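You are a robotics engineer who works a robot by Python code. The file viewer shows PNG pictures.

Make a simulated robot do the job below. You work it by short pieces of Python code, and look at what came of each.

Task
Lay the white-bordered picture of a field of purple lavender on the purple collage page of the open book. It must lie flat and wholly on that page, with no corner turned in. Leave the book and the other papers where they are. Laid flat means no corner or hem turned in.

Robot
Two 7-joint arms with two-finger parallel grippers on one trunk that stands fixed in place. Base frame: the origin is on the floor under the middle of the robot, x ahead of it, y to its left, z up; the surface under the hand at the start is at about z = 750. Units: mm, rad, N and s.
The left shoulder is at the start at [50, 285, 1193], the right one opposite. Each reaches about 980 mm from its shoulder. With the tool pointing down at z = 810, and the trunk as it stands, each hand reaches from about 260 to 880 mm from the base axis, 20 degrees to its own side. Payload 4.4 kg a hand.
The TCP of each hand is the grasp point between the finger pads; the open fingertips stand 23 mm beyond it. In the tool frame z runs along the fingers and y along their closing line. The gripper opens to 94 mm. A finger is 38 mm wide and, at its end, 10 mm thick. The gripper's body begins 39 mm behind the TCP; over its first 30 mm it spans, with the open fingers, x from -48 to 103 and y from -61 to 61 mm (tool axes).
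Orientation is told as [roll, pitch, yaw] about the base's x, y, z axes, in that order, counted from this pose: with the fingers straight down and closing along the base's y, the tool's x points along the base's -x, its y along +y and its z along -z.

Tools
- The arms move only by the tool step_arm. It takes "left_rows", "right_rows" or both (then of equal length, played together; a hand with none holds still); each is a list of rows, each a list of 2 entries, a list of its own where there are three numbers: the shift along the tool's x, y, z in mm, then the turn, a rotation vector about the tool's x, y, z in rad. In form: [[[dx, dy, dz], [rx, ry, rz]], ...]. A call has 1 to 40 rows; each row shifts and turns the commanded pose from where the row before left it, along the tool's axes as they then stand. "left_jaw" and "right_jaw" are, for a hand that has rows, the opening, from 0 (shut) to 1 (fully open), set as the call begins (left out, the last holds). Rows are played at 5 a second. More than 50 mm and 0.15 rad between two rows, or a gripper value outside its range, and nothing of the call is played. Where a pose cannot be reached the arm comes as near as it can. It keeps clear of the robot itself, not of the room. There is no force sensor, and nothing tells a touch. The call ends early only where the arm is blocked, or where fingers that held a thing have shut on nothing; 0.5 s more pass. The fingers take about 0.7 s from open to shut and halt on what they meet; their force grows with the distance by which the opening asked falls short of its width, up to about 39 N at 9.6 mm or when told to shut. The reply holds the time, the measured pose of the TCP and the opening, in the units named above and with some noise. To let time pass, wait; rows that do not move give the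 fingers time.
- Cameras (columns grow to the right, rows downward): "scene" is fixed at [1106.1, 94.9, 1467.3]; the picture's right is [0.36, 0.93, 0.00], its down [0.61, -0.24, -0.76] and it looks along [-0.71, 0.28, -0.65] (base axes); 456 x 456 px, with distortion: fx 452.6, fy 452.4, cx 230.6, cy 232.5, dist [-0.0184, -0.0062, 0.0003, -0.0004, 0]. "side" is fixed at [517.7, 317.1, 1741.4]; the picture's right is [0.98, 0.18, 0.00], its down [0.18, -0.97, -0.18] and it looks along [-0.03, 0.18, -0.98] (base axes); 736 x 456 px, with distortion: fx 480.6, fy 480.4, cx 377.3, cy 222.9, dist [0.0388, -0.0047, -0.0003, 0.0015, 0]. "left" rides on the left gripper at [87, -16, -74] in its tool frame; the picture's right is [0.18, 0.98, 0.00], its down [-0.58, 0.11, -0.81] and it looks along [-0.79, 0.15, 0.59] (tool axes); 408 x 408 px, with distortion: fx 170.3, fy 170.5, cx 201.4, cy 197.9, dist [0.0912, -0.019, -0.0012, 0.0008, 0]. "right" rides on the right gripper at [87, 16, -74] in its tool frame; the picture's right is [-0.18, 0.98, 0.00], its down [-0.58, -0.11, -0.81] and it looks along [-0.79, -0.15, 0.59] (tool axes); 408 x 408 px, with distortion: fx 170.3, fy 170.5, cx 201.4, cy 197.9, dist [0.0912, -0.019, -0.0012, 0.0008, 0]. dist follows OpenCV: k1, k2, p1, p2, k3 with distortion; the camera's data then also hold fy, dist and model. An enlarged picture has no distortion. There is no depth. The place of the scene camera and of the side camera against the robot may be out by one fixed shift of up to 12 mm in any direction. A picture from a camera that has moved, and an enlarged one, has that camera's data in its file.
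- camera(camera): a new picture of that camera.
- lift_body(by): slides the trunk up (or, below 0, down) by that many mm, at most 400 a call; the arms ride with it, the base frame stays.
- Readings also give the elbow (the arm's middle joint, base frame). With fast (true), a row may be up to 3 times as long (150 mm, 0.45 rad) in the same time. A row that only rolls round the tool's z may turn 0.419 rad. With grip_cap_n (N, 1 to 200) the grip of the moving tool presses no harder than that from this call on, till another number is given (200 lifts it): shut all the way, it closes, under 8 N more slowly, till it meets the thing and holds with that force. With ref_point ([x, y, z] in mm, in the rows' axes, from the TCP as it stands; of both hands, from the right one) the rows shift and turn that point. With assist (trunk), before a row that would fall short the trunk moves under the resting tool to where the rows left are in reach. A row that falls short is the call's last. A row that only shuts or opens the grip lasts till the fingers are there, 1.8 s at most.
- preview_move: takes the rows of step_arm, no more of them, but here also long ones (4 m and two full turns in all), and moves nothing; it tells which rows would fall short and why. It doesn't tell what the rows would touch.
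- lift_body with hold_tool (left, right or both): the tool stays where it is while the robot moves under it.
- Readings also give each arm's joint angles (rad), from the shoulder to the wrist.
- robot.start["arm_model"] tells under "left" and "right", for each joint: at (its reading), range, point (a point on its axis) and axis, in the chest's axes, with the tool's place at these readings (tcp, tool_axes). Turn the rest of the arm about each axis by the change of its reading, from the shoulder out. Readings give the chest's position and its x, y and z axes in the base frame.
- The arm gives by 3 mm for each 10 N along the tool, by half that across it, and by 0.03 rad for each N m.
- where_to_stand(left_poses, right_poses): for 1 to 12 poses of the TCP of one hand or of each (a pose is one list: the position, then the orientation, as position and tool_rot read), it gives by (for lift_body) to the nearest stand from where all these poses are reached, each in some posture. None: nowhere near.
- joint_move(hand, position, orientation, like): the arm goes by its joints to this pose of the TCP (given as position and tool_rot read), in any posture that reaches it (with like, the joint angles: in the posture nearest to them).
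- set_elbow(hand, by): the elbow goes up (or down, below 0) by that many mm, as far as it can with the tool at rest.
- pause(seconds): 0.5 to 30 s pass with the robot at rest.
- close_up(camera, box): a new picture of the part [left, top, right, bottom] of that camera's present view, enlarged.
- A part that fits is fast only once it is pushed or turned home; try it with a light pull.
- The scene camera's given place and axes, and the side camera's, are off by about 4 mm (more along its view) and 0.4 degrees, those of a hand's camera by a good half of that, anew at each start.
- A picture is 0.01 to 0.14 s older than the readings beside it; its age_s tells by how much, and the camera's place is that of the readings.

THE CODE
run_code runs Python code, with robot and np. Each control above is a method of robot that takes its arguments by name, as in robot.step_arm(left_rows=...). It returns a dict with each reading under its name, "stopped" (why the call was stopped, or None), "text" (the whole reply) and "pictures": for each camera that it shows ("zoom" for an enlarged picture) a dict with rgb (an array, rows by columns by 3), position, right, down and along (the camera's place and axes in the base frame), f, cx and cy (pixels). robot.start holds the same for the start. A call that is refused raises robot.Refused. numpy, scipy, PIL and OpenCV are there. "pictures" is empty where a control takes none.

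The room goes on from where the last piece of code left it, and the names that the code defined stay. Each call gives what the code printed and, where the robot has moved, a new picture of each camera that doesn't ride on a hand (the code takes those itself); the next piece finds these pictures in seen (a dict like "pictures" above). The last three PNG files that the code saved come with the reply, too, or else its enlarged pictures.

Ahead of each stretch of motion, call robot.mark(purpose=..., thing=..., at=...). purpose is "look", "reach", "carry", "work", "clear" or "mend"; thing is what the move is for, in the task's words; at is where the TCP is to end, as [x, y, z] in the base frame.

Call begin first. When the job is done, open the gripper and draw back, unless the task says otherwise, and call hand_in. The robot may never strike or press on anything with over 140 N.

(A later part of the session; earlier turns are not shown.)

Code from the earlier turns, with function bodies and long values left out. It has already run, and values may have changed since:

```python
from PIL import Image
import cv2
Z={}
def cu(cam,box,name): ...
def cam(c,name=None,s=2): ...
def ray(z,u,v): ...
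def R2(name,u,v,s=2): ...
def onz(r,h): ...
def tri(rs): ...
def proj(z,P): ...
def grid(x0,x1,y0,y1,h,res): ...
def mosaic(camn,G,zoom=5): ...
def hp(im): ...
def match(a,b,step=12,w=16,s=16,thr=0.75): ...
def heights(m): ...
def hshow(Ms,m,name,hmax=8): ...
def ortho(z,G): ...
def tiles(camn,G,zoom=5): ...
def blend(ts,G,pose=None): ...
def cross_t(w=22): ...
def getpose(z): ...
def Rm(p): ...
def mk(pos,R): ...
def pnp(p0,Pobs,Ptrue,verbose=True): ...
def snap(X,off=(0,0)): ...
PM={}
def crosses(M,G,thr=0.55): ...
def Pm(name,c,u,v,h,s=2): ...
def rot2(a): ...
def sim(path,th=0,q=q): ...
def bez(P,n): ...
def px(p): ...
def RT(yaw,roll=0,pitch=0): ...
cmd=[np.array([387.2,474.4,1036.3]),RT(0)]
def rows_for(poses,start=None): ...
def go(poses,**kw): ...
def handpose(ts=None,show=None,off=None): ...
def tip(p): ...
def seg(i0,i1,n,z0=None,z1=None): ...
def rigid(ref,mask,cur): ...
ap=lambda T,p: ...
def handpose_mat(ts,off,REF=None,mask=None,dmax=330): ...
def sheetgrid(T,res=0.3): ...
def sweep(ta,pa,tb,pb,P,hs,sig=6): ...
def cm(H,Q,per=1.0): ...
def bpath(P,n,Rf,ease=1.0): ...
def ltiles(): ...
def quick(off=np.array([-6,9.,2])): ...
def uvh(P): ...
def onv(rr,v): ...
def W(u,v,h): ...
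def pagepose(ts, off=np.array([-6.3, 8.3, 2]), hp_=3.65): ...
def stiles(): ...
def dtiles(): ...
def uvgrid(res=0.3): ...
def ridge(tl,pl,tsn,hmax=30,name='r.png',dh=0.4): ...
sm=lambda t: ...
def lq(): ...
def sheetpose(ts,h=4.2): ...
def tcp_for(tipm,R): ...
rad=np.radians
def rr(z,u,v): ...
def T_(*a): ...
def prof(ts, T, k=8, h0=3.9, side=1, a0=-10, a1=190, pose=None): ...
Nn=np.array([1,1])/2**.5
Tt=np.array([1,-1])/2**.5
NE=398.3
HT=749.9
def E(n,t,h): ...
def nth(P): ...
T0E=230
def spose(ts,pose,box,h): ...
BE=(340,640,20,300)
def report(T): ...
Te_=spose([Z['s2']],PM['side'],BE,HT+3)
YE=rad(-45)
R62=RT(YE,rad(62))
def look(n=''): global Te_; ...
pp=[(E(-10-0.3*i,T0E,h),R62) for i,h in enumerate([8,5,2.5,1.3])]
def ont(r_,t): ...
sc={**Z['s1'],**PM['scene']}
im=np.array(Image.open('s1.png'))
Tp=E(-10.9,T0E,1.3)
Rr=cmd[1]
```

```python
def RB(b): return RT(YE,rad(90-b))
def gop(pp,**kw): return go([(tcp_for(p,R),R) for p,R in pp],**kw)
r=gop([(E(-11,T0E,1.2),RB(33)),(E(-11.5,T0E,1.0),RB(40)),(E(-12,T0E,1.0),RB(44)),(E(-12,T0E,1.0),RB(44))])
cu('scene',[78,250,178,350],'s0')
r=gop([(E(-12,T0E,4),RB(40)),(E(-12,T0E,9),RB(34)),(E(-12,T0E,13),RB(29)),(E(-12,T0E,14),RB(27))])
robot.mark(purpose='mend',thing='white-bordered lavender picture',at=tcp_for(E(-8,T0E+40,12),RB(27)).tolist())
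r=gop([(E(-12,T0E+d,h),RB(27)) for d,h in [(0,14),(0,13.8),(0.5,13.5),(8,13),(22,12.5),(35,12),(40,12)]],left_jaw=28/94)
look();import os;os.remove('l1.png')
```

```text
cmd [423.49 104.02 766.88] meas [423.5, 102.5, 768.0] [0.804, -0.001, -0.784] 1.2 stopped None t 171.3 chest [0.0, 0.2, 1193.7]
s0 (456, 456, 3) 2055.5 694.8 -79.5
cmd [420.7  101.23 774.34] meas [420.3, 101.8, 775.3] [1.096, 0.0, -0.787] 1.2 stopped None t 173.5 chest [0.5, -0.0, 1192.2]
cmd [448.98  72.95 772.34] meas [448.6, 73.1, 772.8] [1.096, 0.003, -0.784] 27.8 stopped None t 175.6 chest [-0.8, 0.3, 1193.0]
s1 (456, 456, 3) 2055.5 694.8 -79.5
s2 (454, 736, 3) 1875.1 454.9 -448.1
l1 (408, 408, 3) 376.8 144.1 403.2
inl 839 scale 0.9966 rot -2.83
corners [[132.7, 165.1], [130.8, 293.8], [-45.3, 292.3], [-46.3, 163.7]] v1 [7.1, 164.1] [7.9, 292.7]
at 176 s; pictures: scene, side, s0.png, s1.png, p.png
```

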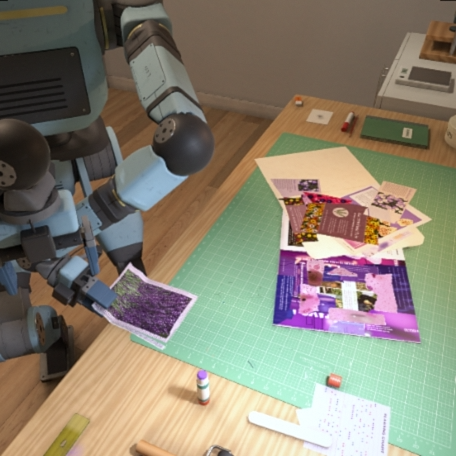

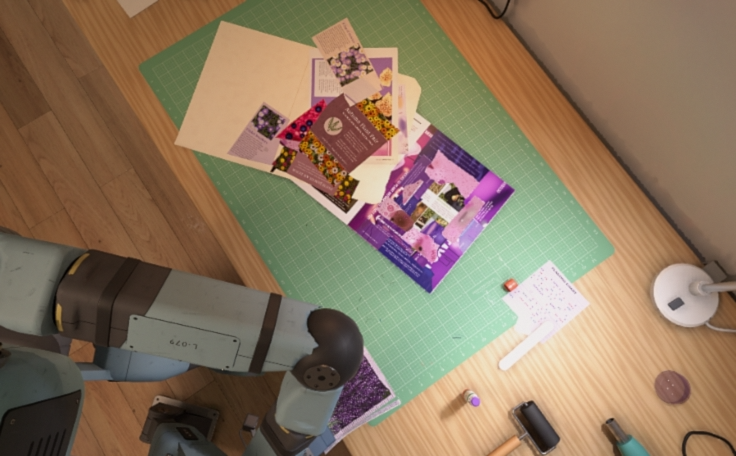

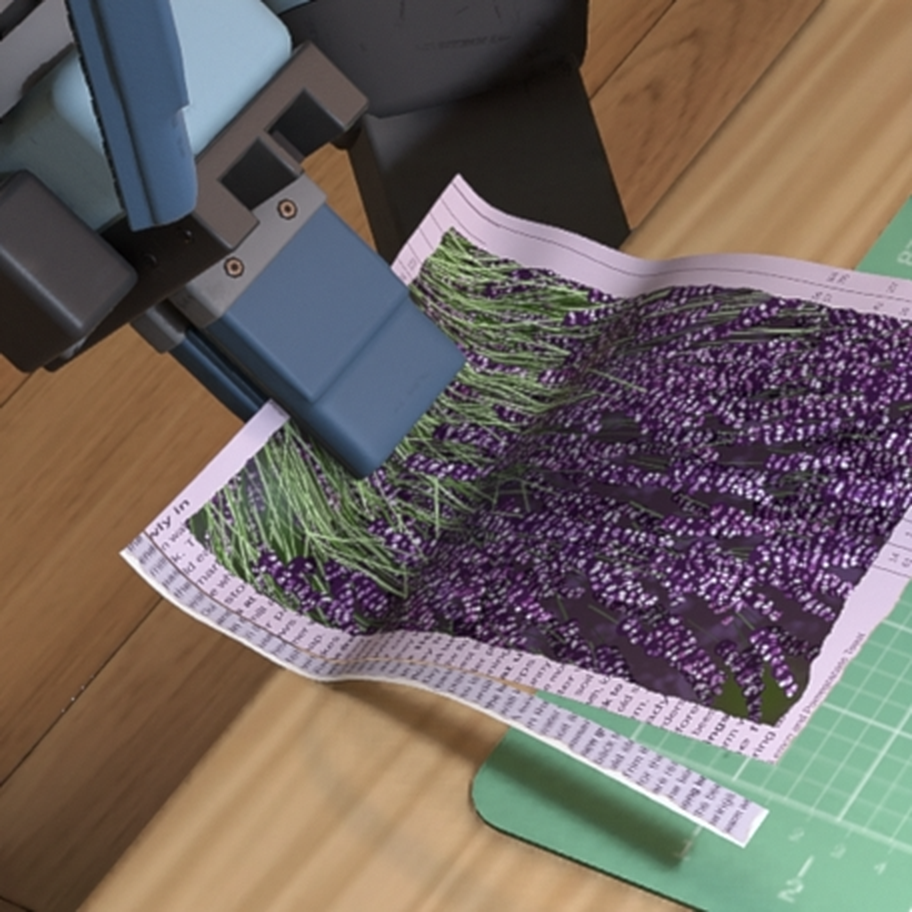

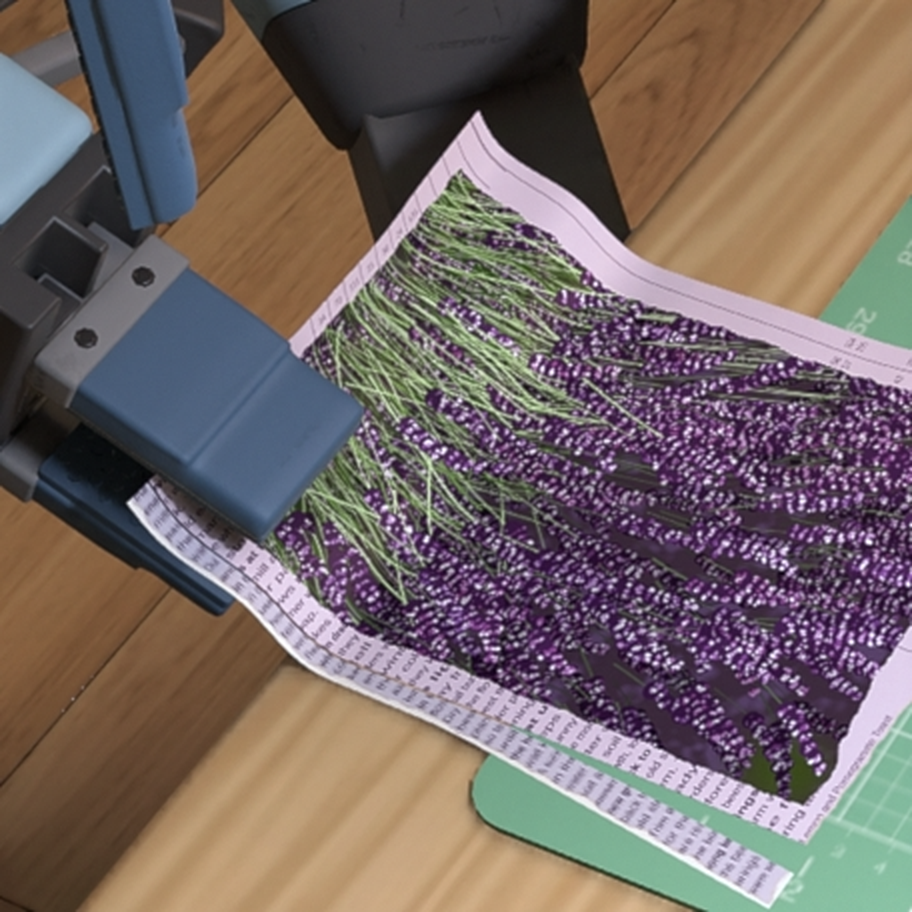

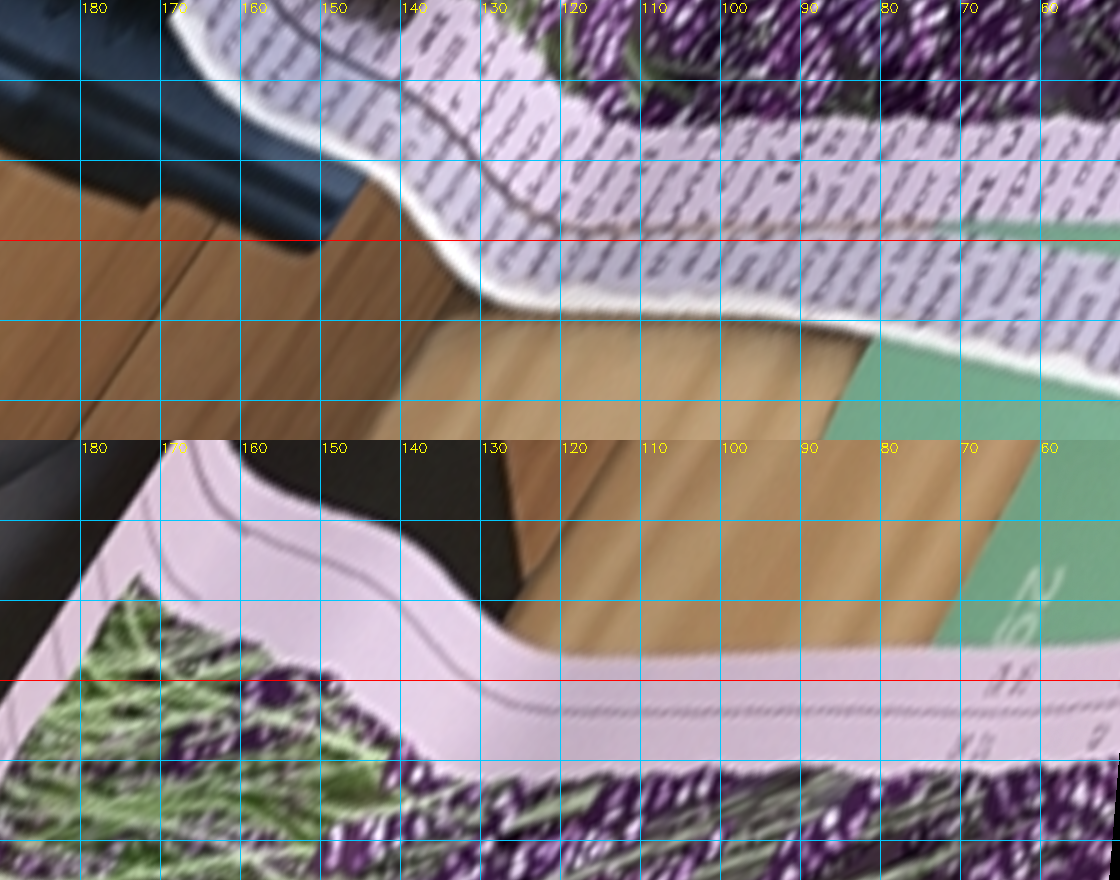

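```python
flap=np.array([[60,2],[7.5,0.5],[-8,14],[-24,24],[-32,36]]);flap=np.vstack([np.linspace(a,b,10) for a,b in zip(flap[:-1],flap[1:])])
def clear_(p,R,w):
    c=nth(p)[[0,2]];y=np.array([R[:2,1]@Nn,R[2,1]]);z=np.array([R[:2,2]@Nn,R[2,2]])
    a=(flap-c)@y;b=(flap-c)@z
    da=np.maximum(np.maximum(w/2-abs(a),abs(a)-w/2-np.where(b<-17,14,10)),0);return np.hypot(da,np.maximum(b,0)).min()
pp=bpath([E(-12,270,12),E(-85,268,55),E(-25,229,108),E(10,229,35)],14,lambda t:RB(27+42*sm(t)))
print([round(clear_(p,R,38)) for p,R in bpath([E(-12,270,12),E(-85,268,55),E(-25,229,108),E(10,229,35)],30,lambda t:RB(27+42*sm(t)))])
rows=rows_for([(tcp_for(p,R),R) for p,R in pp]);print(max(np.linalg.norm(x[1]) for x in rows),robot.preview_move(left_rows=rows)['text'])
assert min(clear_(p,R,38) for p,R in pp)>3
robot.mark(purpose='mend',thing='white-bordered lavender picture',at=tcp_for(E(4,229,-5.8),RB(69)).tolist())
r=gop(pp,left_jaw=38.5/94)
look()
```

```text
[7, 7, 7, 8, 9, 10, 12, 15, 20, 24, 25, 27, 28, 29, 30, 30, 29, 28, 26, 23, 19, 15, 11, 8, 7, 7, 7, 6, 5, 4]
0.11524163817487254 every row is in reach
cmd [444.21 126.16 806.37] meas [443.9, 126.8, 807.1] [0.366, -0.002, -0.783] 38.8 stopped None t 178.8 chest [-0.7, 0.4, 1192.9]
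s1 (456, 456, 3) 2055.5 694.8 -79.5
s2 (454, 736, 3) 1875.1 454.9 -448.1
l1 (408, 408, 3) 376.8 144.1 403.2
inl 1393 scale 0.9971 rot -2.76
corners [[132.7, 164.9], [130.8, 293.7], [-45.3, 292.4], [-46.5, 163.8]] v1 [7.0, 164.1] [7.9, 292.8]
at 179 s; pictures: scene, side, s1.png, l1.png, p.png
```

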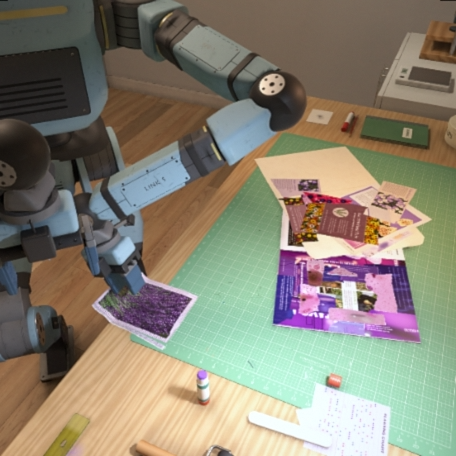

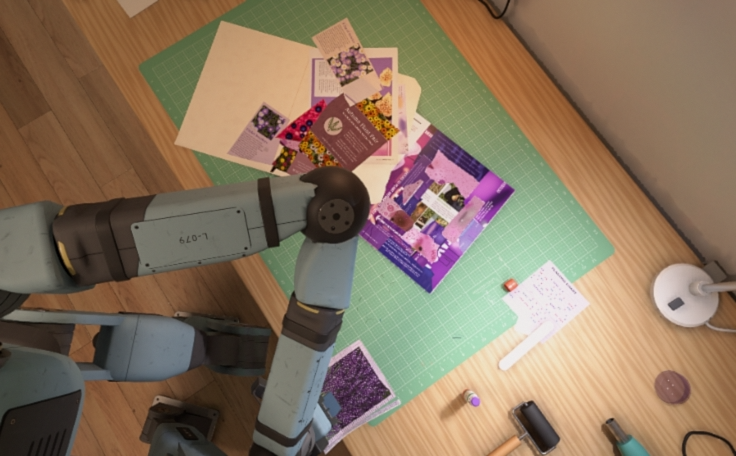

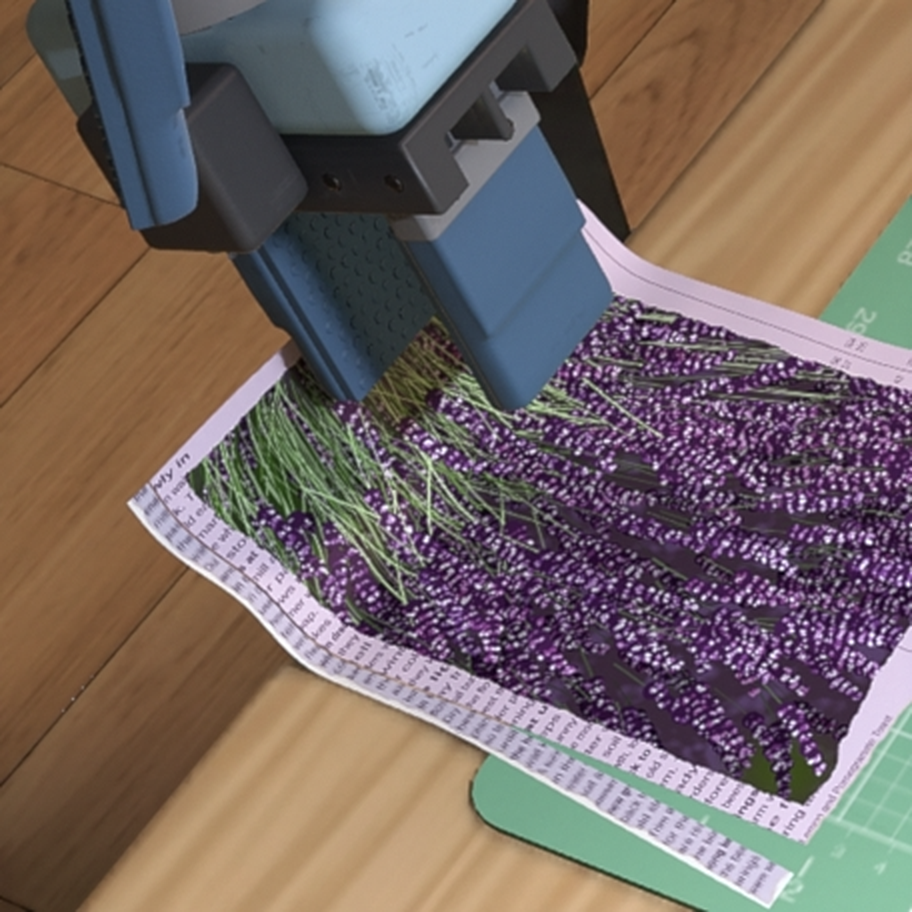

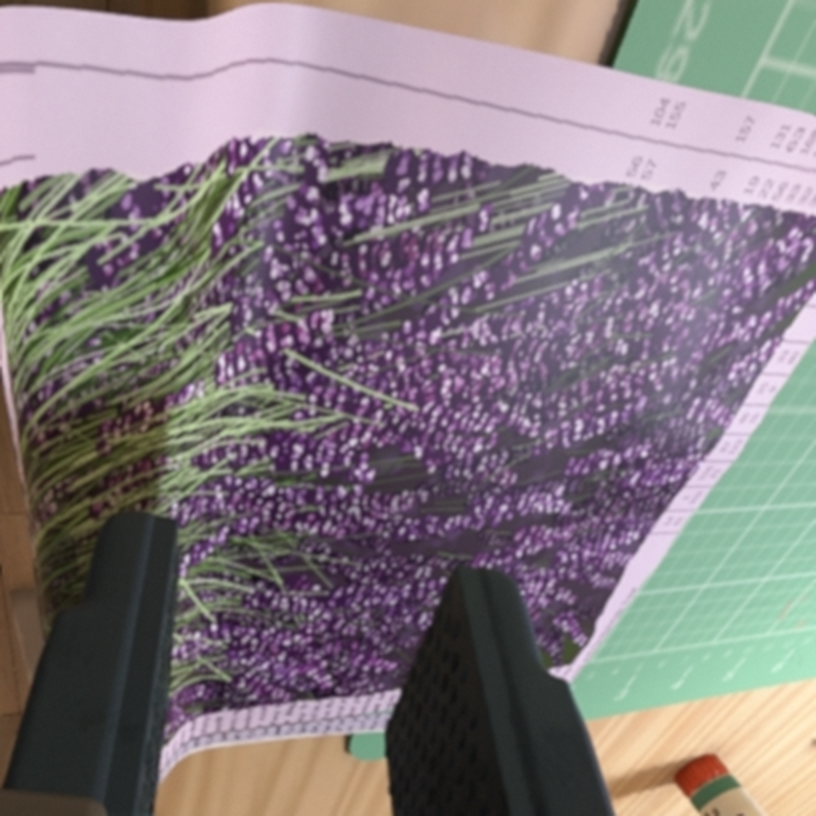

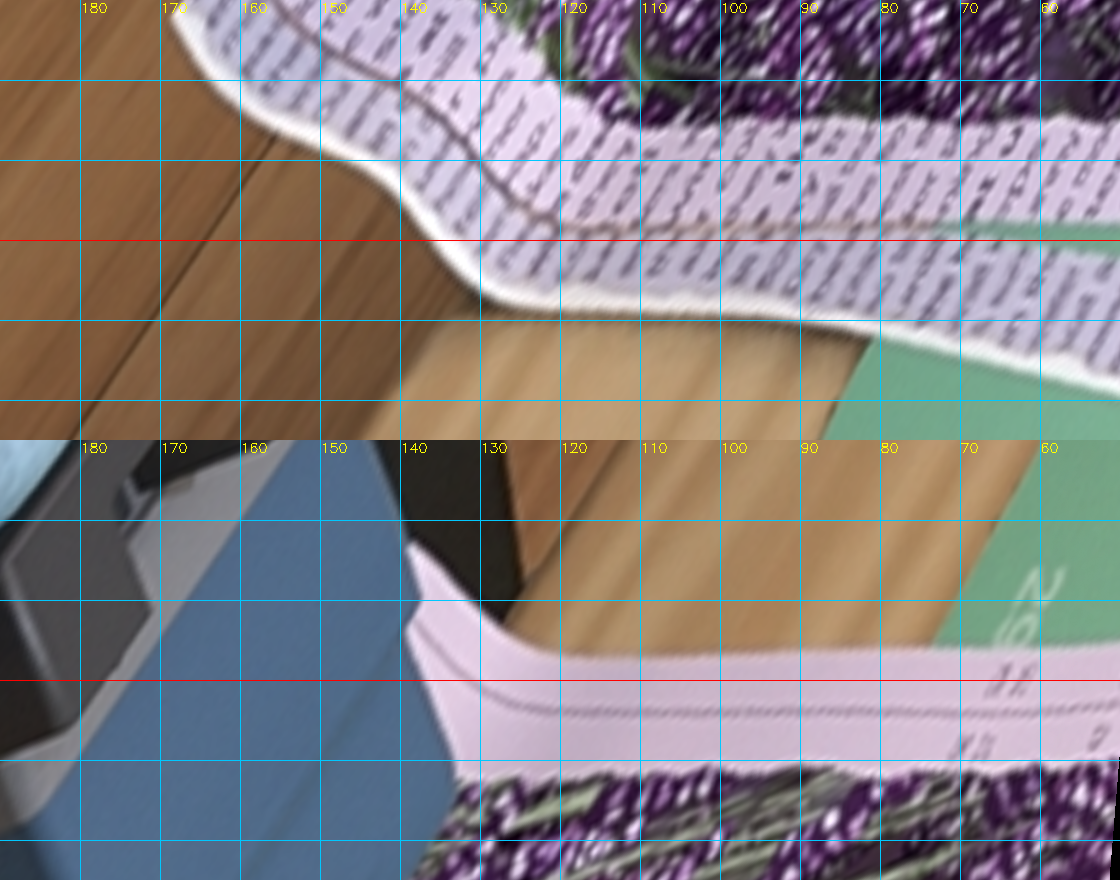

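```python
r=gop([(E(n_,229,h),RB(69)) for n_,h in [(10.3,32),(9.5,27.5),(5,22),(1.2,16),(-1,10.5),(-1.2,7),(-1,6)]])
cu('scene',[78,250,178,350],'s1');cu('side',[270,380,392,456],'s2')
def profE(z,t,k=10):
    a,h=np.meshgrid(np.arange(-60,60,1/k),np.arange(25,-35,-1/k))
    P=(NE+a)[...,None]*Nn+t*Tt
    im=blend([z],np.dstack([P,HT+h]),PM['scene']).copy()
    for u in range(-60,60,10):
        cv2.line(im,((u+60)*k,0),((u+60)*k,60*k),(255,0,0) if u==0 else (0,200,255),1);cv2.putText(im,str(u),((u+60)*k,12),0,0.45,(255,255,0),1)
    for hh in range(-30,30,10): cv2.line(im,(0,(25-hh)*k),(120*k,(25-hh)*k),(255,0,0) if hh==0 else (0,200,255),1)
    return im
Image.fromarray(np.vstack([profE(Z['s1'],292.7,8),profE(Z['s1'],164,8)])).save('p.png');os.remove('s2.png')
```

```text
cmd [436.43 118.38 777.37] meas [436.9, 117.8, 778.5] [0.366, -0.002, -0.783] 38.8 stopped None t 180.3 chest [-0.6, 0.6, 1192.9]
s1 (456, 456, 3) 2055.5 694.8 -79.5
s2 (454, 736, 3) 2912.5 647.7 -947.2
at 181 s; pictures: scene, side, s1.png, p.png
```

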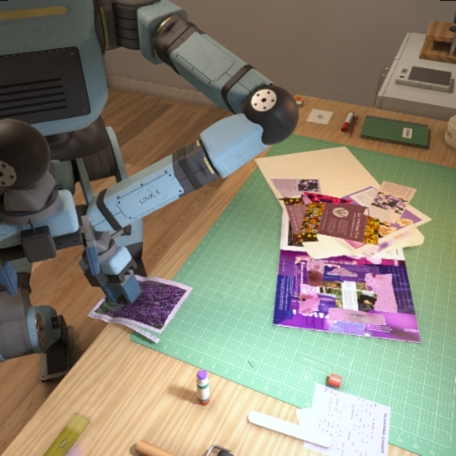

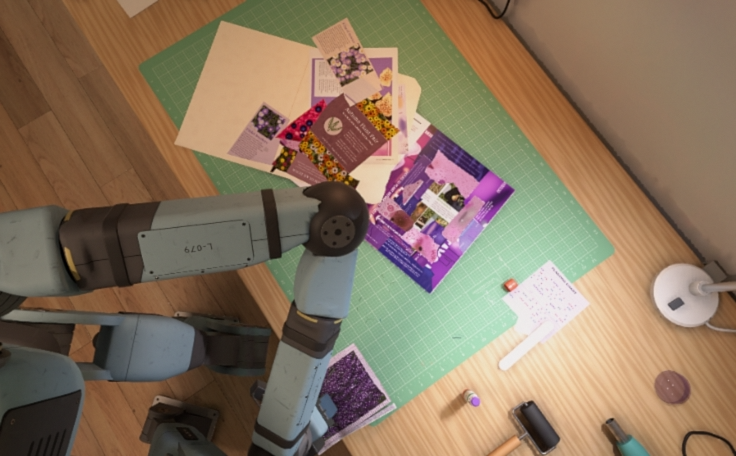

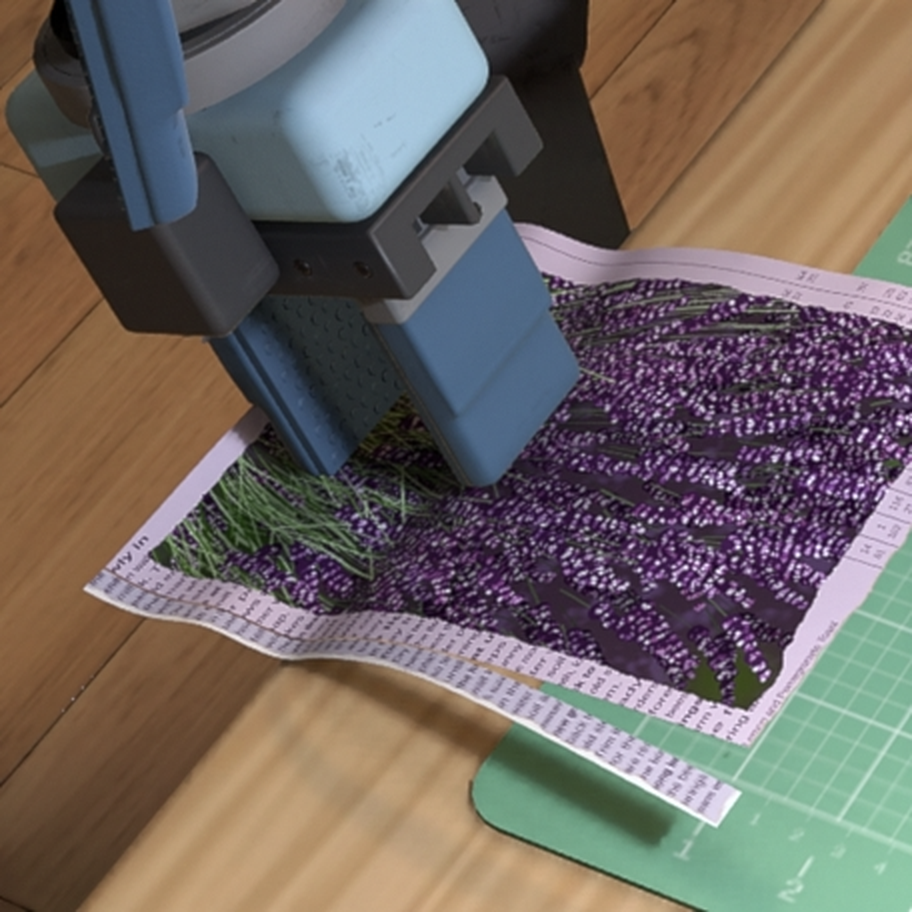

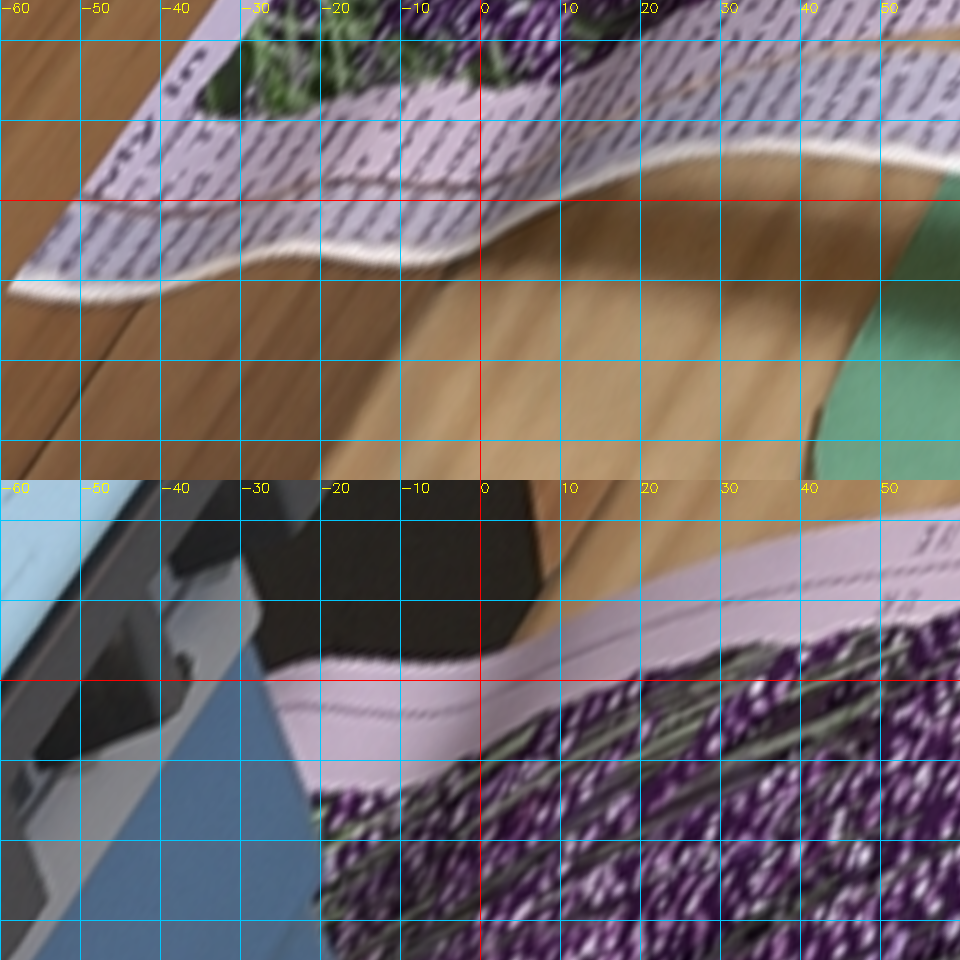

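```python
r=gop([(E(n_,229,h),RB(69)) for n_,h in [(-0.3,4),(0.9,1),(2.2,-2.2),(3.3,-4.8),(3.8,-6.0)]])
cu('scene',[78,250,178,350],'s0');Zb=Z['s0']
r=gop([(E(n_,229,h),RB(69)) for n_,h in [(3,-4),(1.2,0.5),(-0.5,7),(-1,14),(-1,19),(-1,20)]])
look();os.remove('l1.png')
Image.fromarray(np.vstack([profE(Zb,292.7,8),profE(Z['s1'],292.7,8),profE(Z['s1'],164,8)])).save('p.png')
```

```text
cmd [439.83 121.77 765.37] meas [441.4, 122.6, 766.4] [0.366, -0.002, -0.783] 38.8 stopped None t 182.5 chest [-0.8, 0.5, 1192.9]
s0 (456, 456, 3) 2055.5 694.8 -79.5
cmd [436.43 118.38 791.37] meas [437.2, 117.4, 790.9] [0.366, -0.002, -0.783] 38.8 stopped None t 184.1 chest [-0.7, 0.5, 1192.9]
s1 (456, 456, 3) 2055.5 694.8 -79.5
s2 (454, 736, 3) 1875.1 454.9 -448.1
l1 (408, 408, 3) 376.8 144.1 403.2
inl 1430 scale 0.9990 rot -1.21
corners [[124.5, 161.7], [126.2, 290.8], [-50.3, 294.2], [-54.9, 165.4]] v1 [-1.4, 164.3] [3.0, 293.1]
at 184 s; pictures: scene, side, s0.png, s1.png, p.png
```

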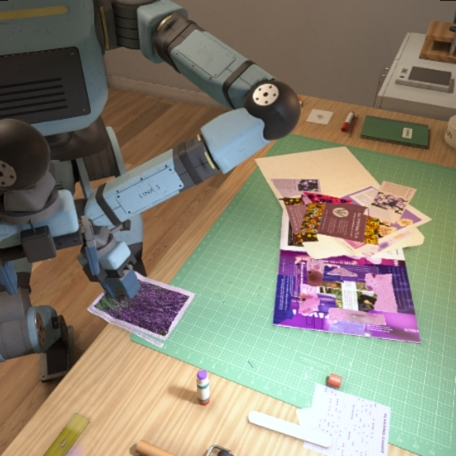

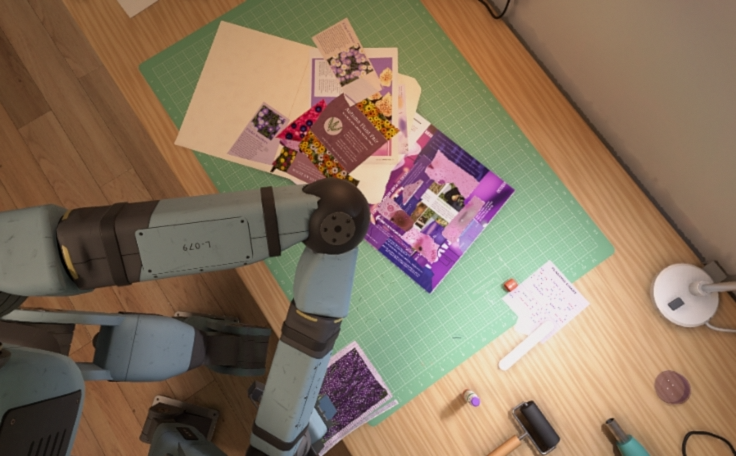

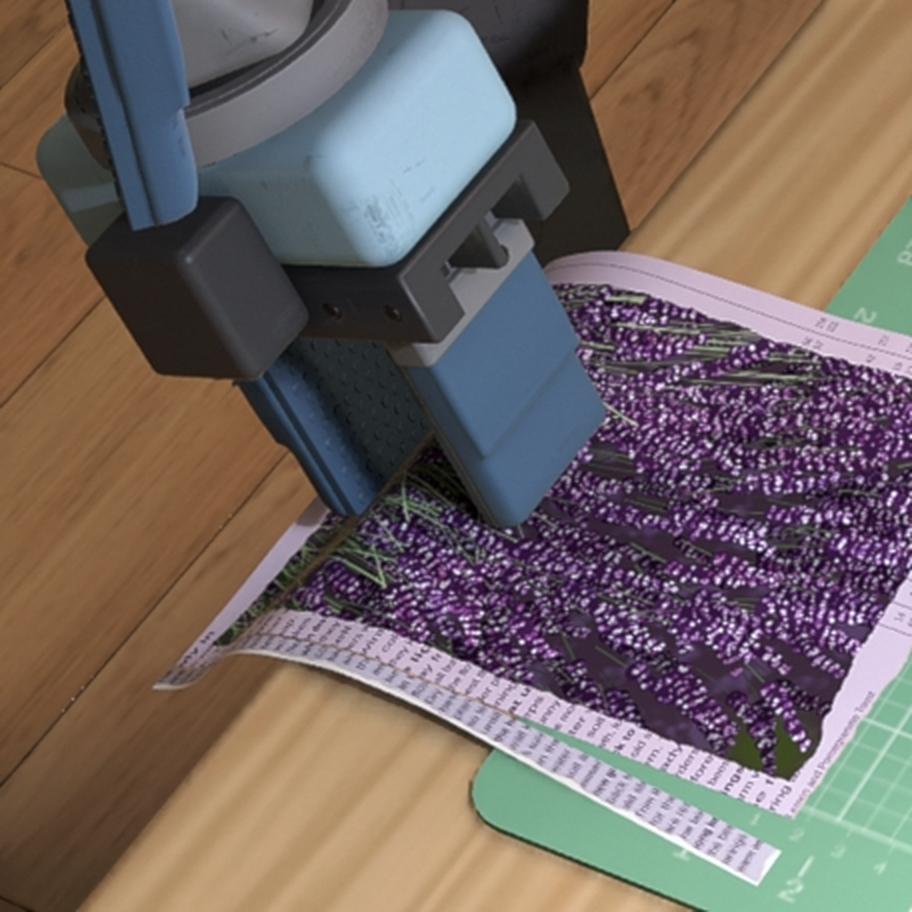

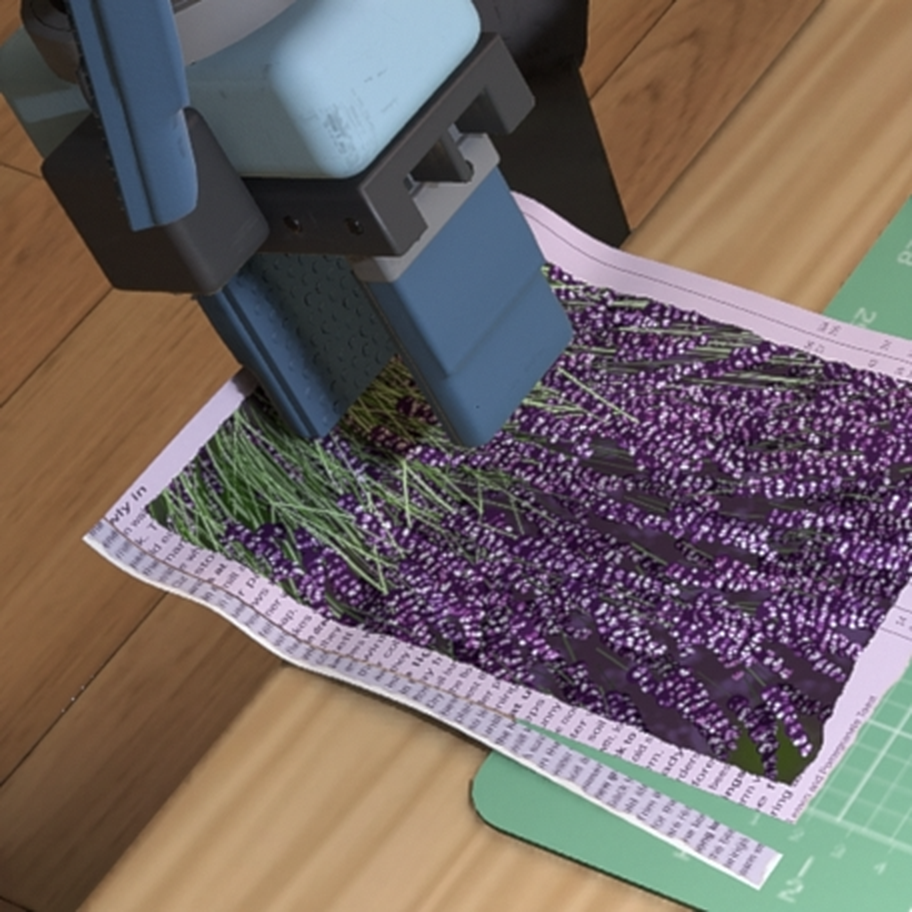

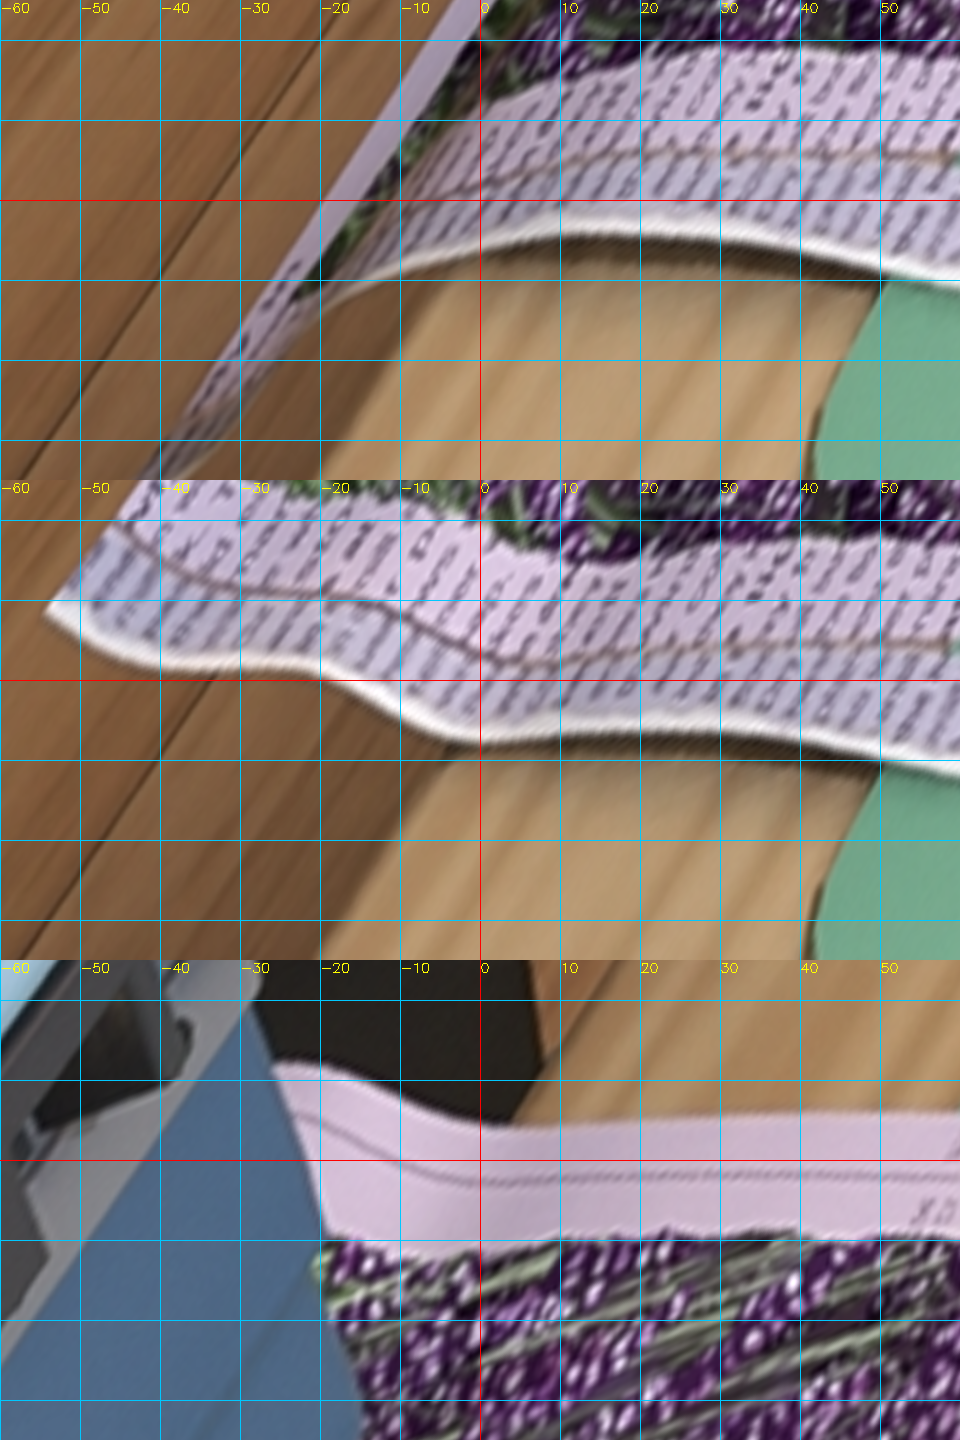

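```python
r=gop([(E(n_,229,h),RB(69)) for n_,h in [(0,23),(2,28),(3,30)]])
look();os.remove('l1.png')
def profE(z,t,k=8,h1=35,h0=-15):
    a,h=np.meshgrid(np.arange(-60,60,1/k),np.arange(h1,h0,-1/k))
    P=(NE+a)[...,None]*Nn+t*Tt
    im=blend([z],np.dstack([P,HT+h]),PM['scene']).copy()
    for u in range(-60,60,10):
        cv2.line(im,((u+60)*k,0),((u+60)*k,(h1-h0)*k),(255,0,0) if u==0 else (0,200,255),1);cv2.putText(im,str(u),((u+60)*k,12),0,0.45,(255,255,0),1)
    for hh in range(-40,40,10): cv2.line(im,(0,(h1-hh)*k),(120*k,(h1-hh)*k),(255,0,0) if hh==0 else (0,200,255),1)
    return im
Image.fromarray(np.vstack([profE(Z['s1'],293.3),profE(Z['s1'],164.6)])).save('p.png')
```

```text
cmd [439.26 121.21 801.37] meas [439.4, 119.6, 802.3] [0.366, -0.002, -0.783] 38.8 stopped None t 185.0 chest [-0.7, 0.5, 1192.9]
s1 (456, 456, 3) 2055.5 694.8 -79.5
s2 (454, 736, 3) 1875.1 454.9 -448.1
l1 (408, 408, 3) 376.8 144.1 403.2
inl 1429 scale 0.9989 rot -1.23
corners [[124.5, 161.7], [126.2, 290.8], [-50.3, 294.1], [-54.9, 165.4]] v1 [-1.3, 164.3] [3.1, 293.1]
at 185 s; pictures: scene, side, s1.png, p.png
```

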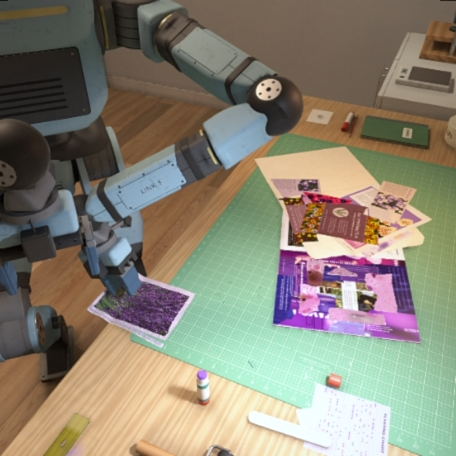

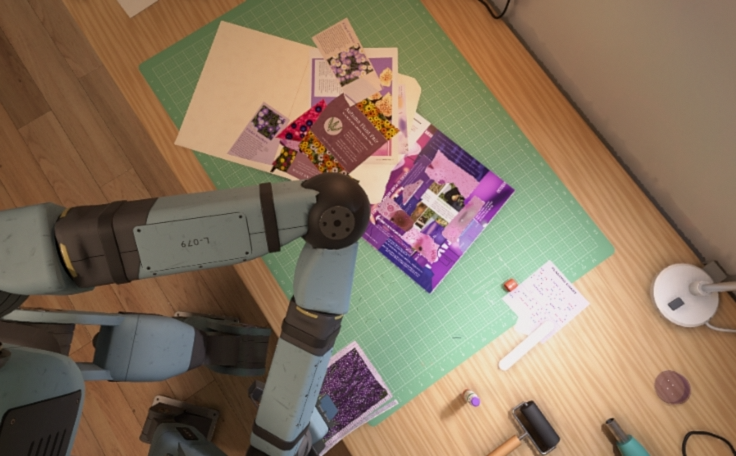

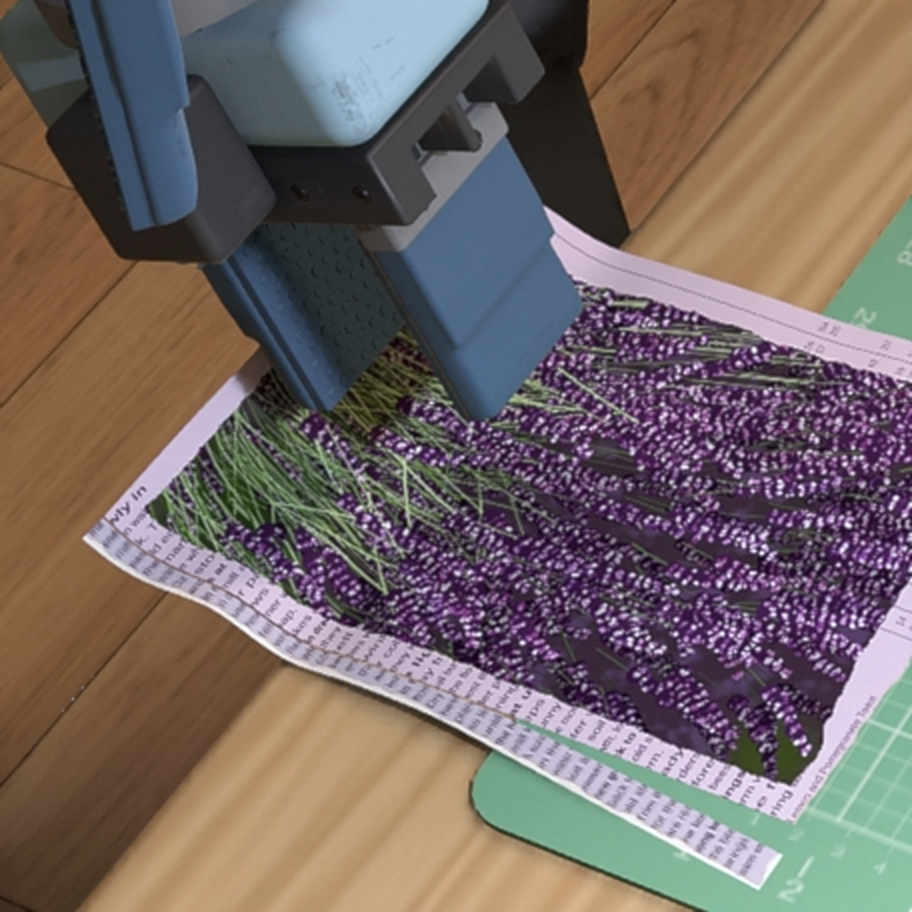

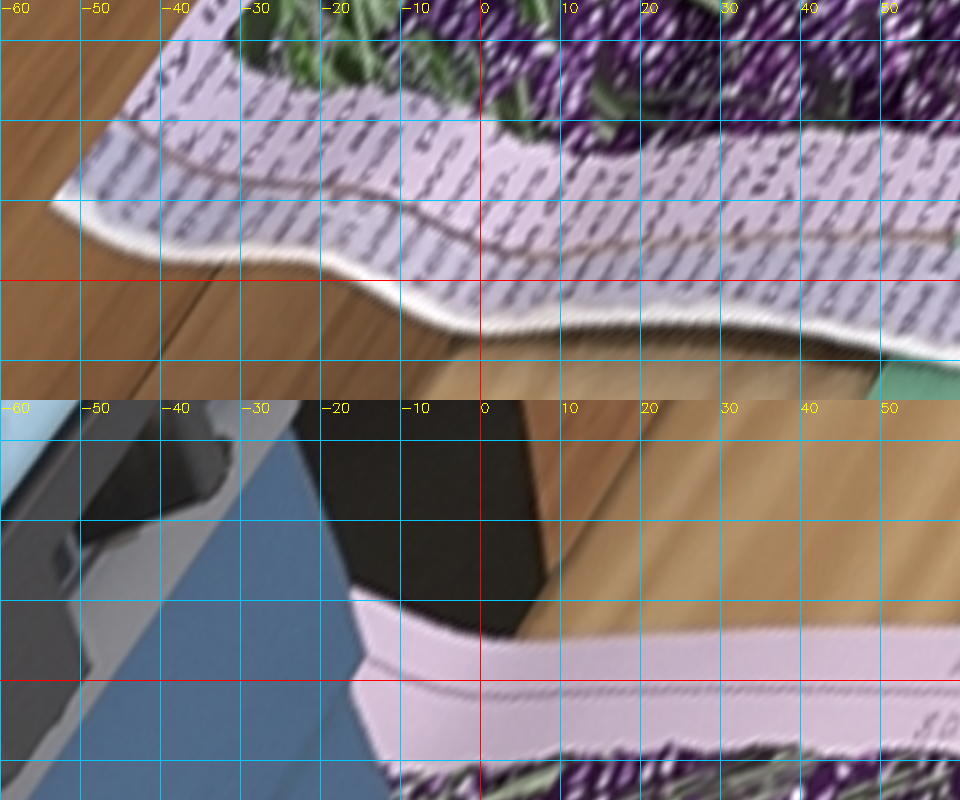

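```python
robot.mark(purpose='mend',thing='white-bordered lavender picture',at=tcp_for(E(6,229,-8),RB(59)).tolist())
dn=[(0,29,65),(-3,26,60),(-4,20,59),(-4.5,13,59),(-3.5,5.5,59),(-1.3,-0.6,59),(2,-4.6,59),(4.8,-7.2,59),(5.8,-8.1,59)]
r=gop([(E(n_,229,h),RB(b)) for n_,h,b in dn],left_jaw=34/94)
cu('scene',[78,250,178,350],'s0');Zb=Z['s0']
r=gop([(E(n_,229,h),RB(b)) for n_,h,b in [(3.5,-6,59),(-1,-1,59),(-3.8,7,59),(-4.5,16,59),(-5,23,59),(-6,26,59)]])
look();os.remove('l1.png')
Image.fromarray(np.vstack([profE(Z['s1'],291.5),profE(Z['s1'],162)])).save('p.png')
```

```text
cmd [438.69 120.64 761.51] meas [437.9, 119.6, 762.1] [0.541, 0.004, -0.782] 34.4 stopped None t 187.4 chest [-0.6, 0.5, 1192.5]
s0 (456, 456, 3) 2055.5 694.8 -79.5
cmd [430.35 112.29 795.61] meas [430.8, 111.7, 797.0] [0.541, 0.002, -0.782] 34.5 stopped None t 189.1 chest [0.5, 0.5, 1192.6]
s1 (456, 456, 3) 2055.5 694.8 -79.5
s2 (454, 736, 3) 1875.1 454.9 -448.1
l1 (408, 408, 3) 376.8 144.1 403.2
inl 1508 scale 0.9977 rot -1.52
corners [[126.3, 162.2], [127.3, 291.1], [-49.0, 293.5], [-52.9, 164.9]] v1 [0.6, 164.1] [4.3, 292.8]
at 189 s; pictures: scene, side, s0.png, s1.png, p.png
```

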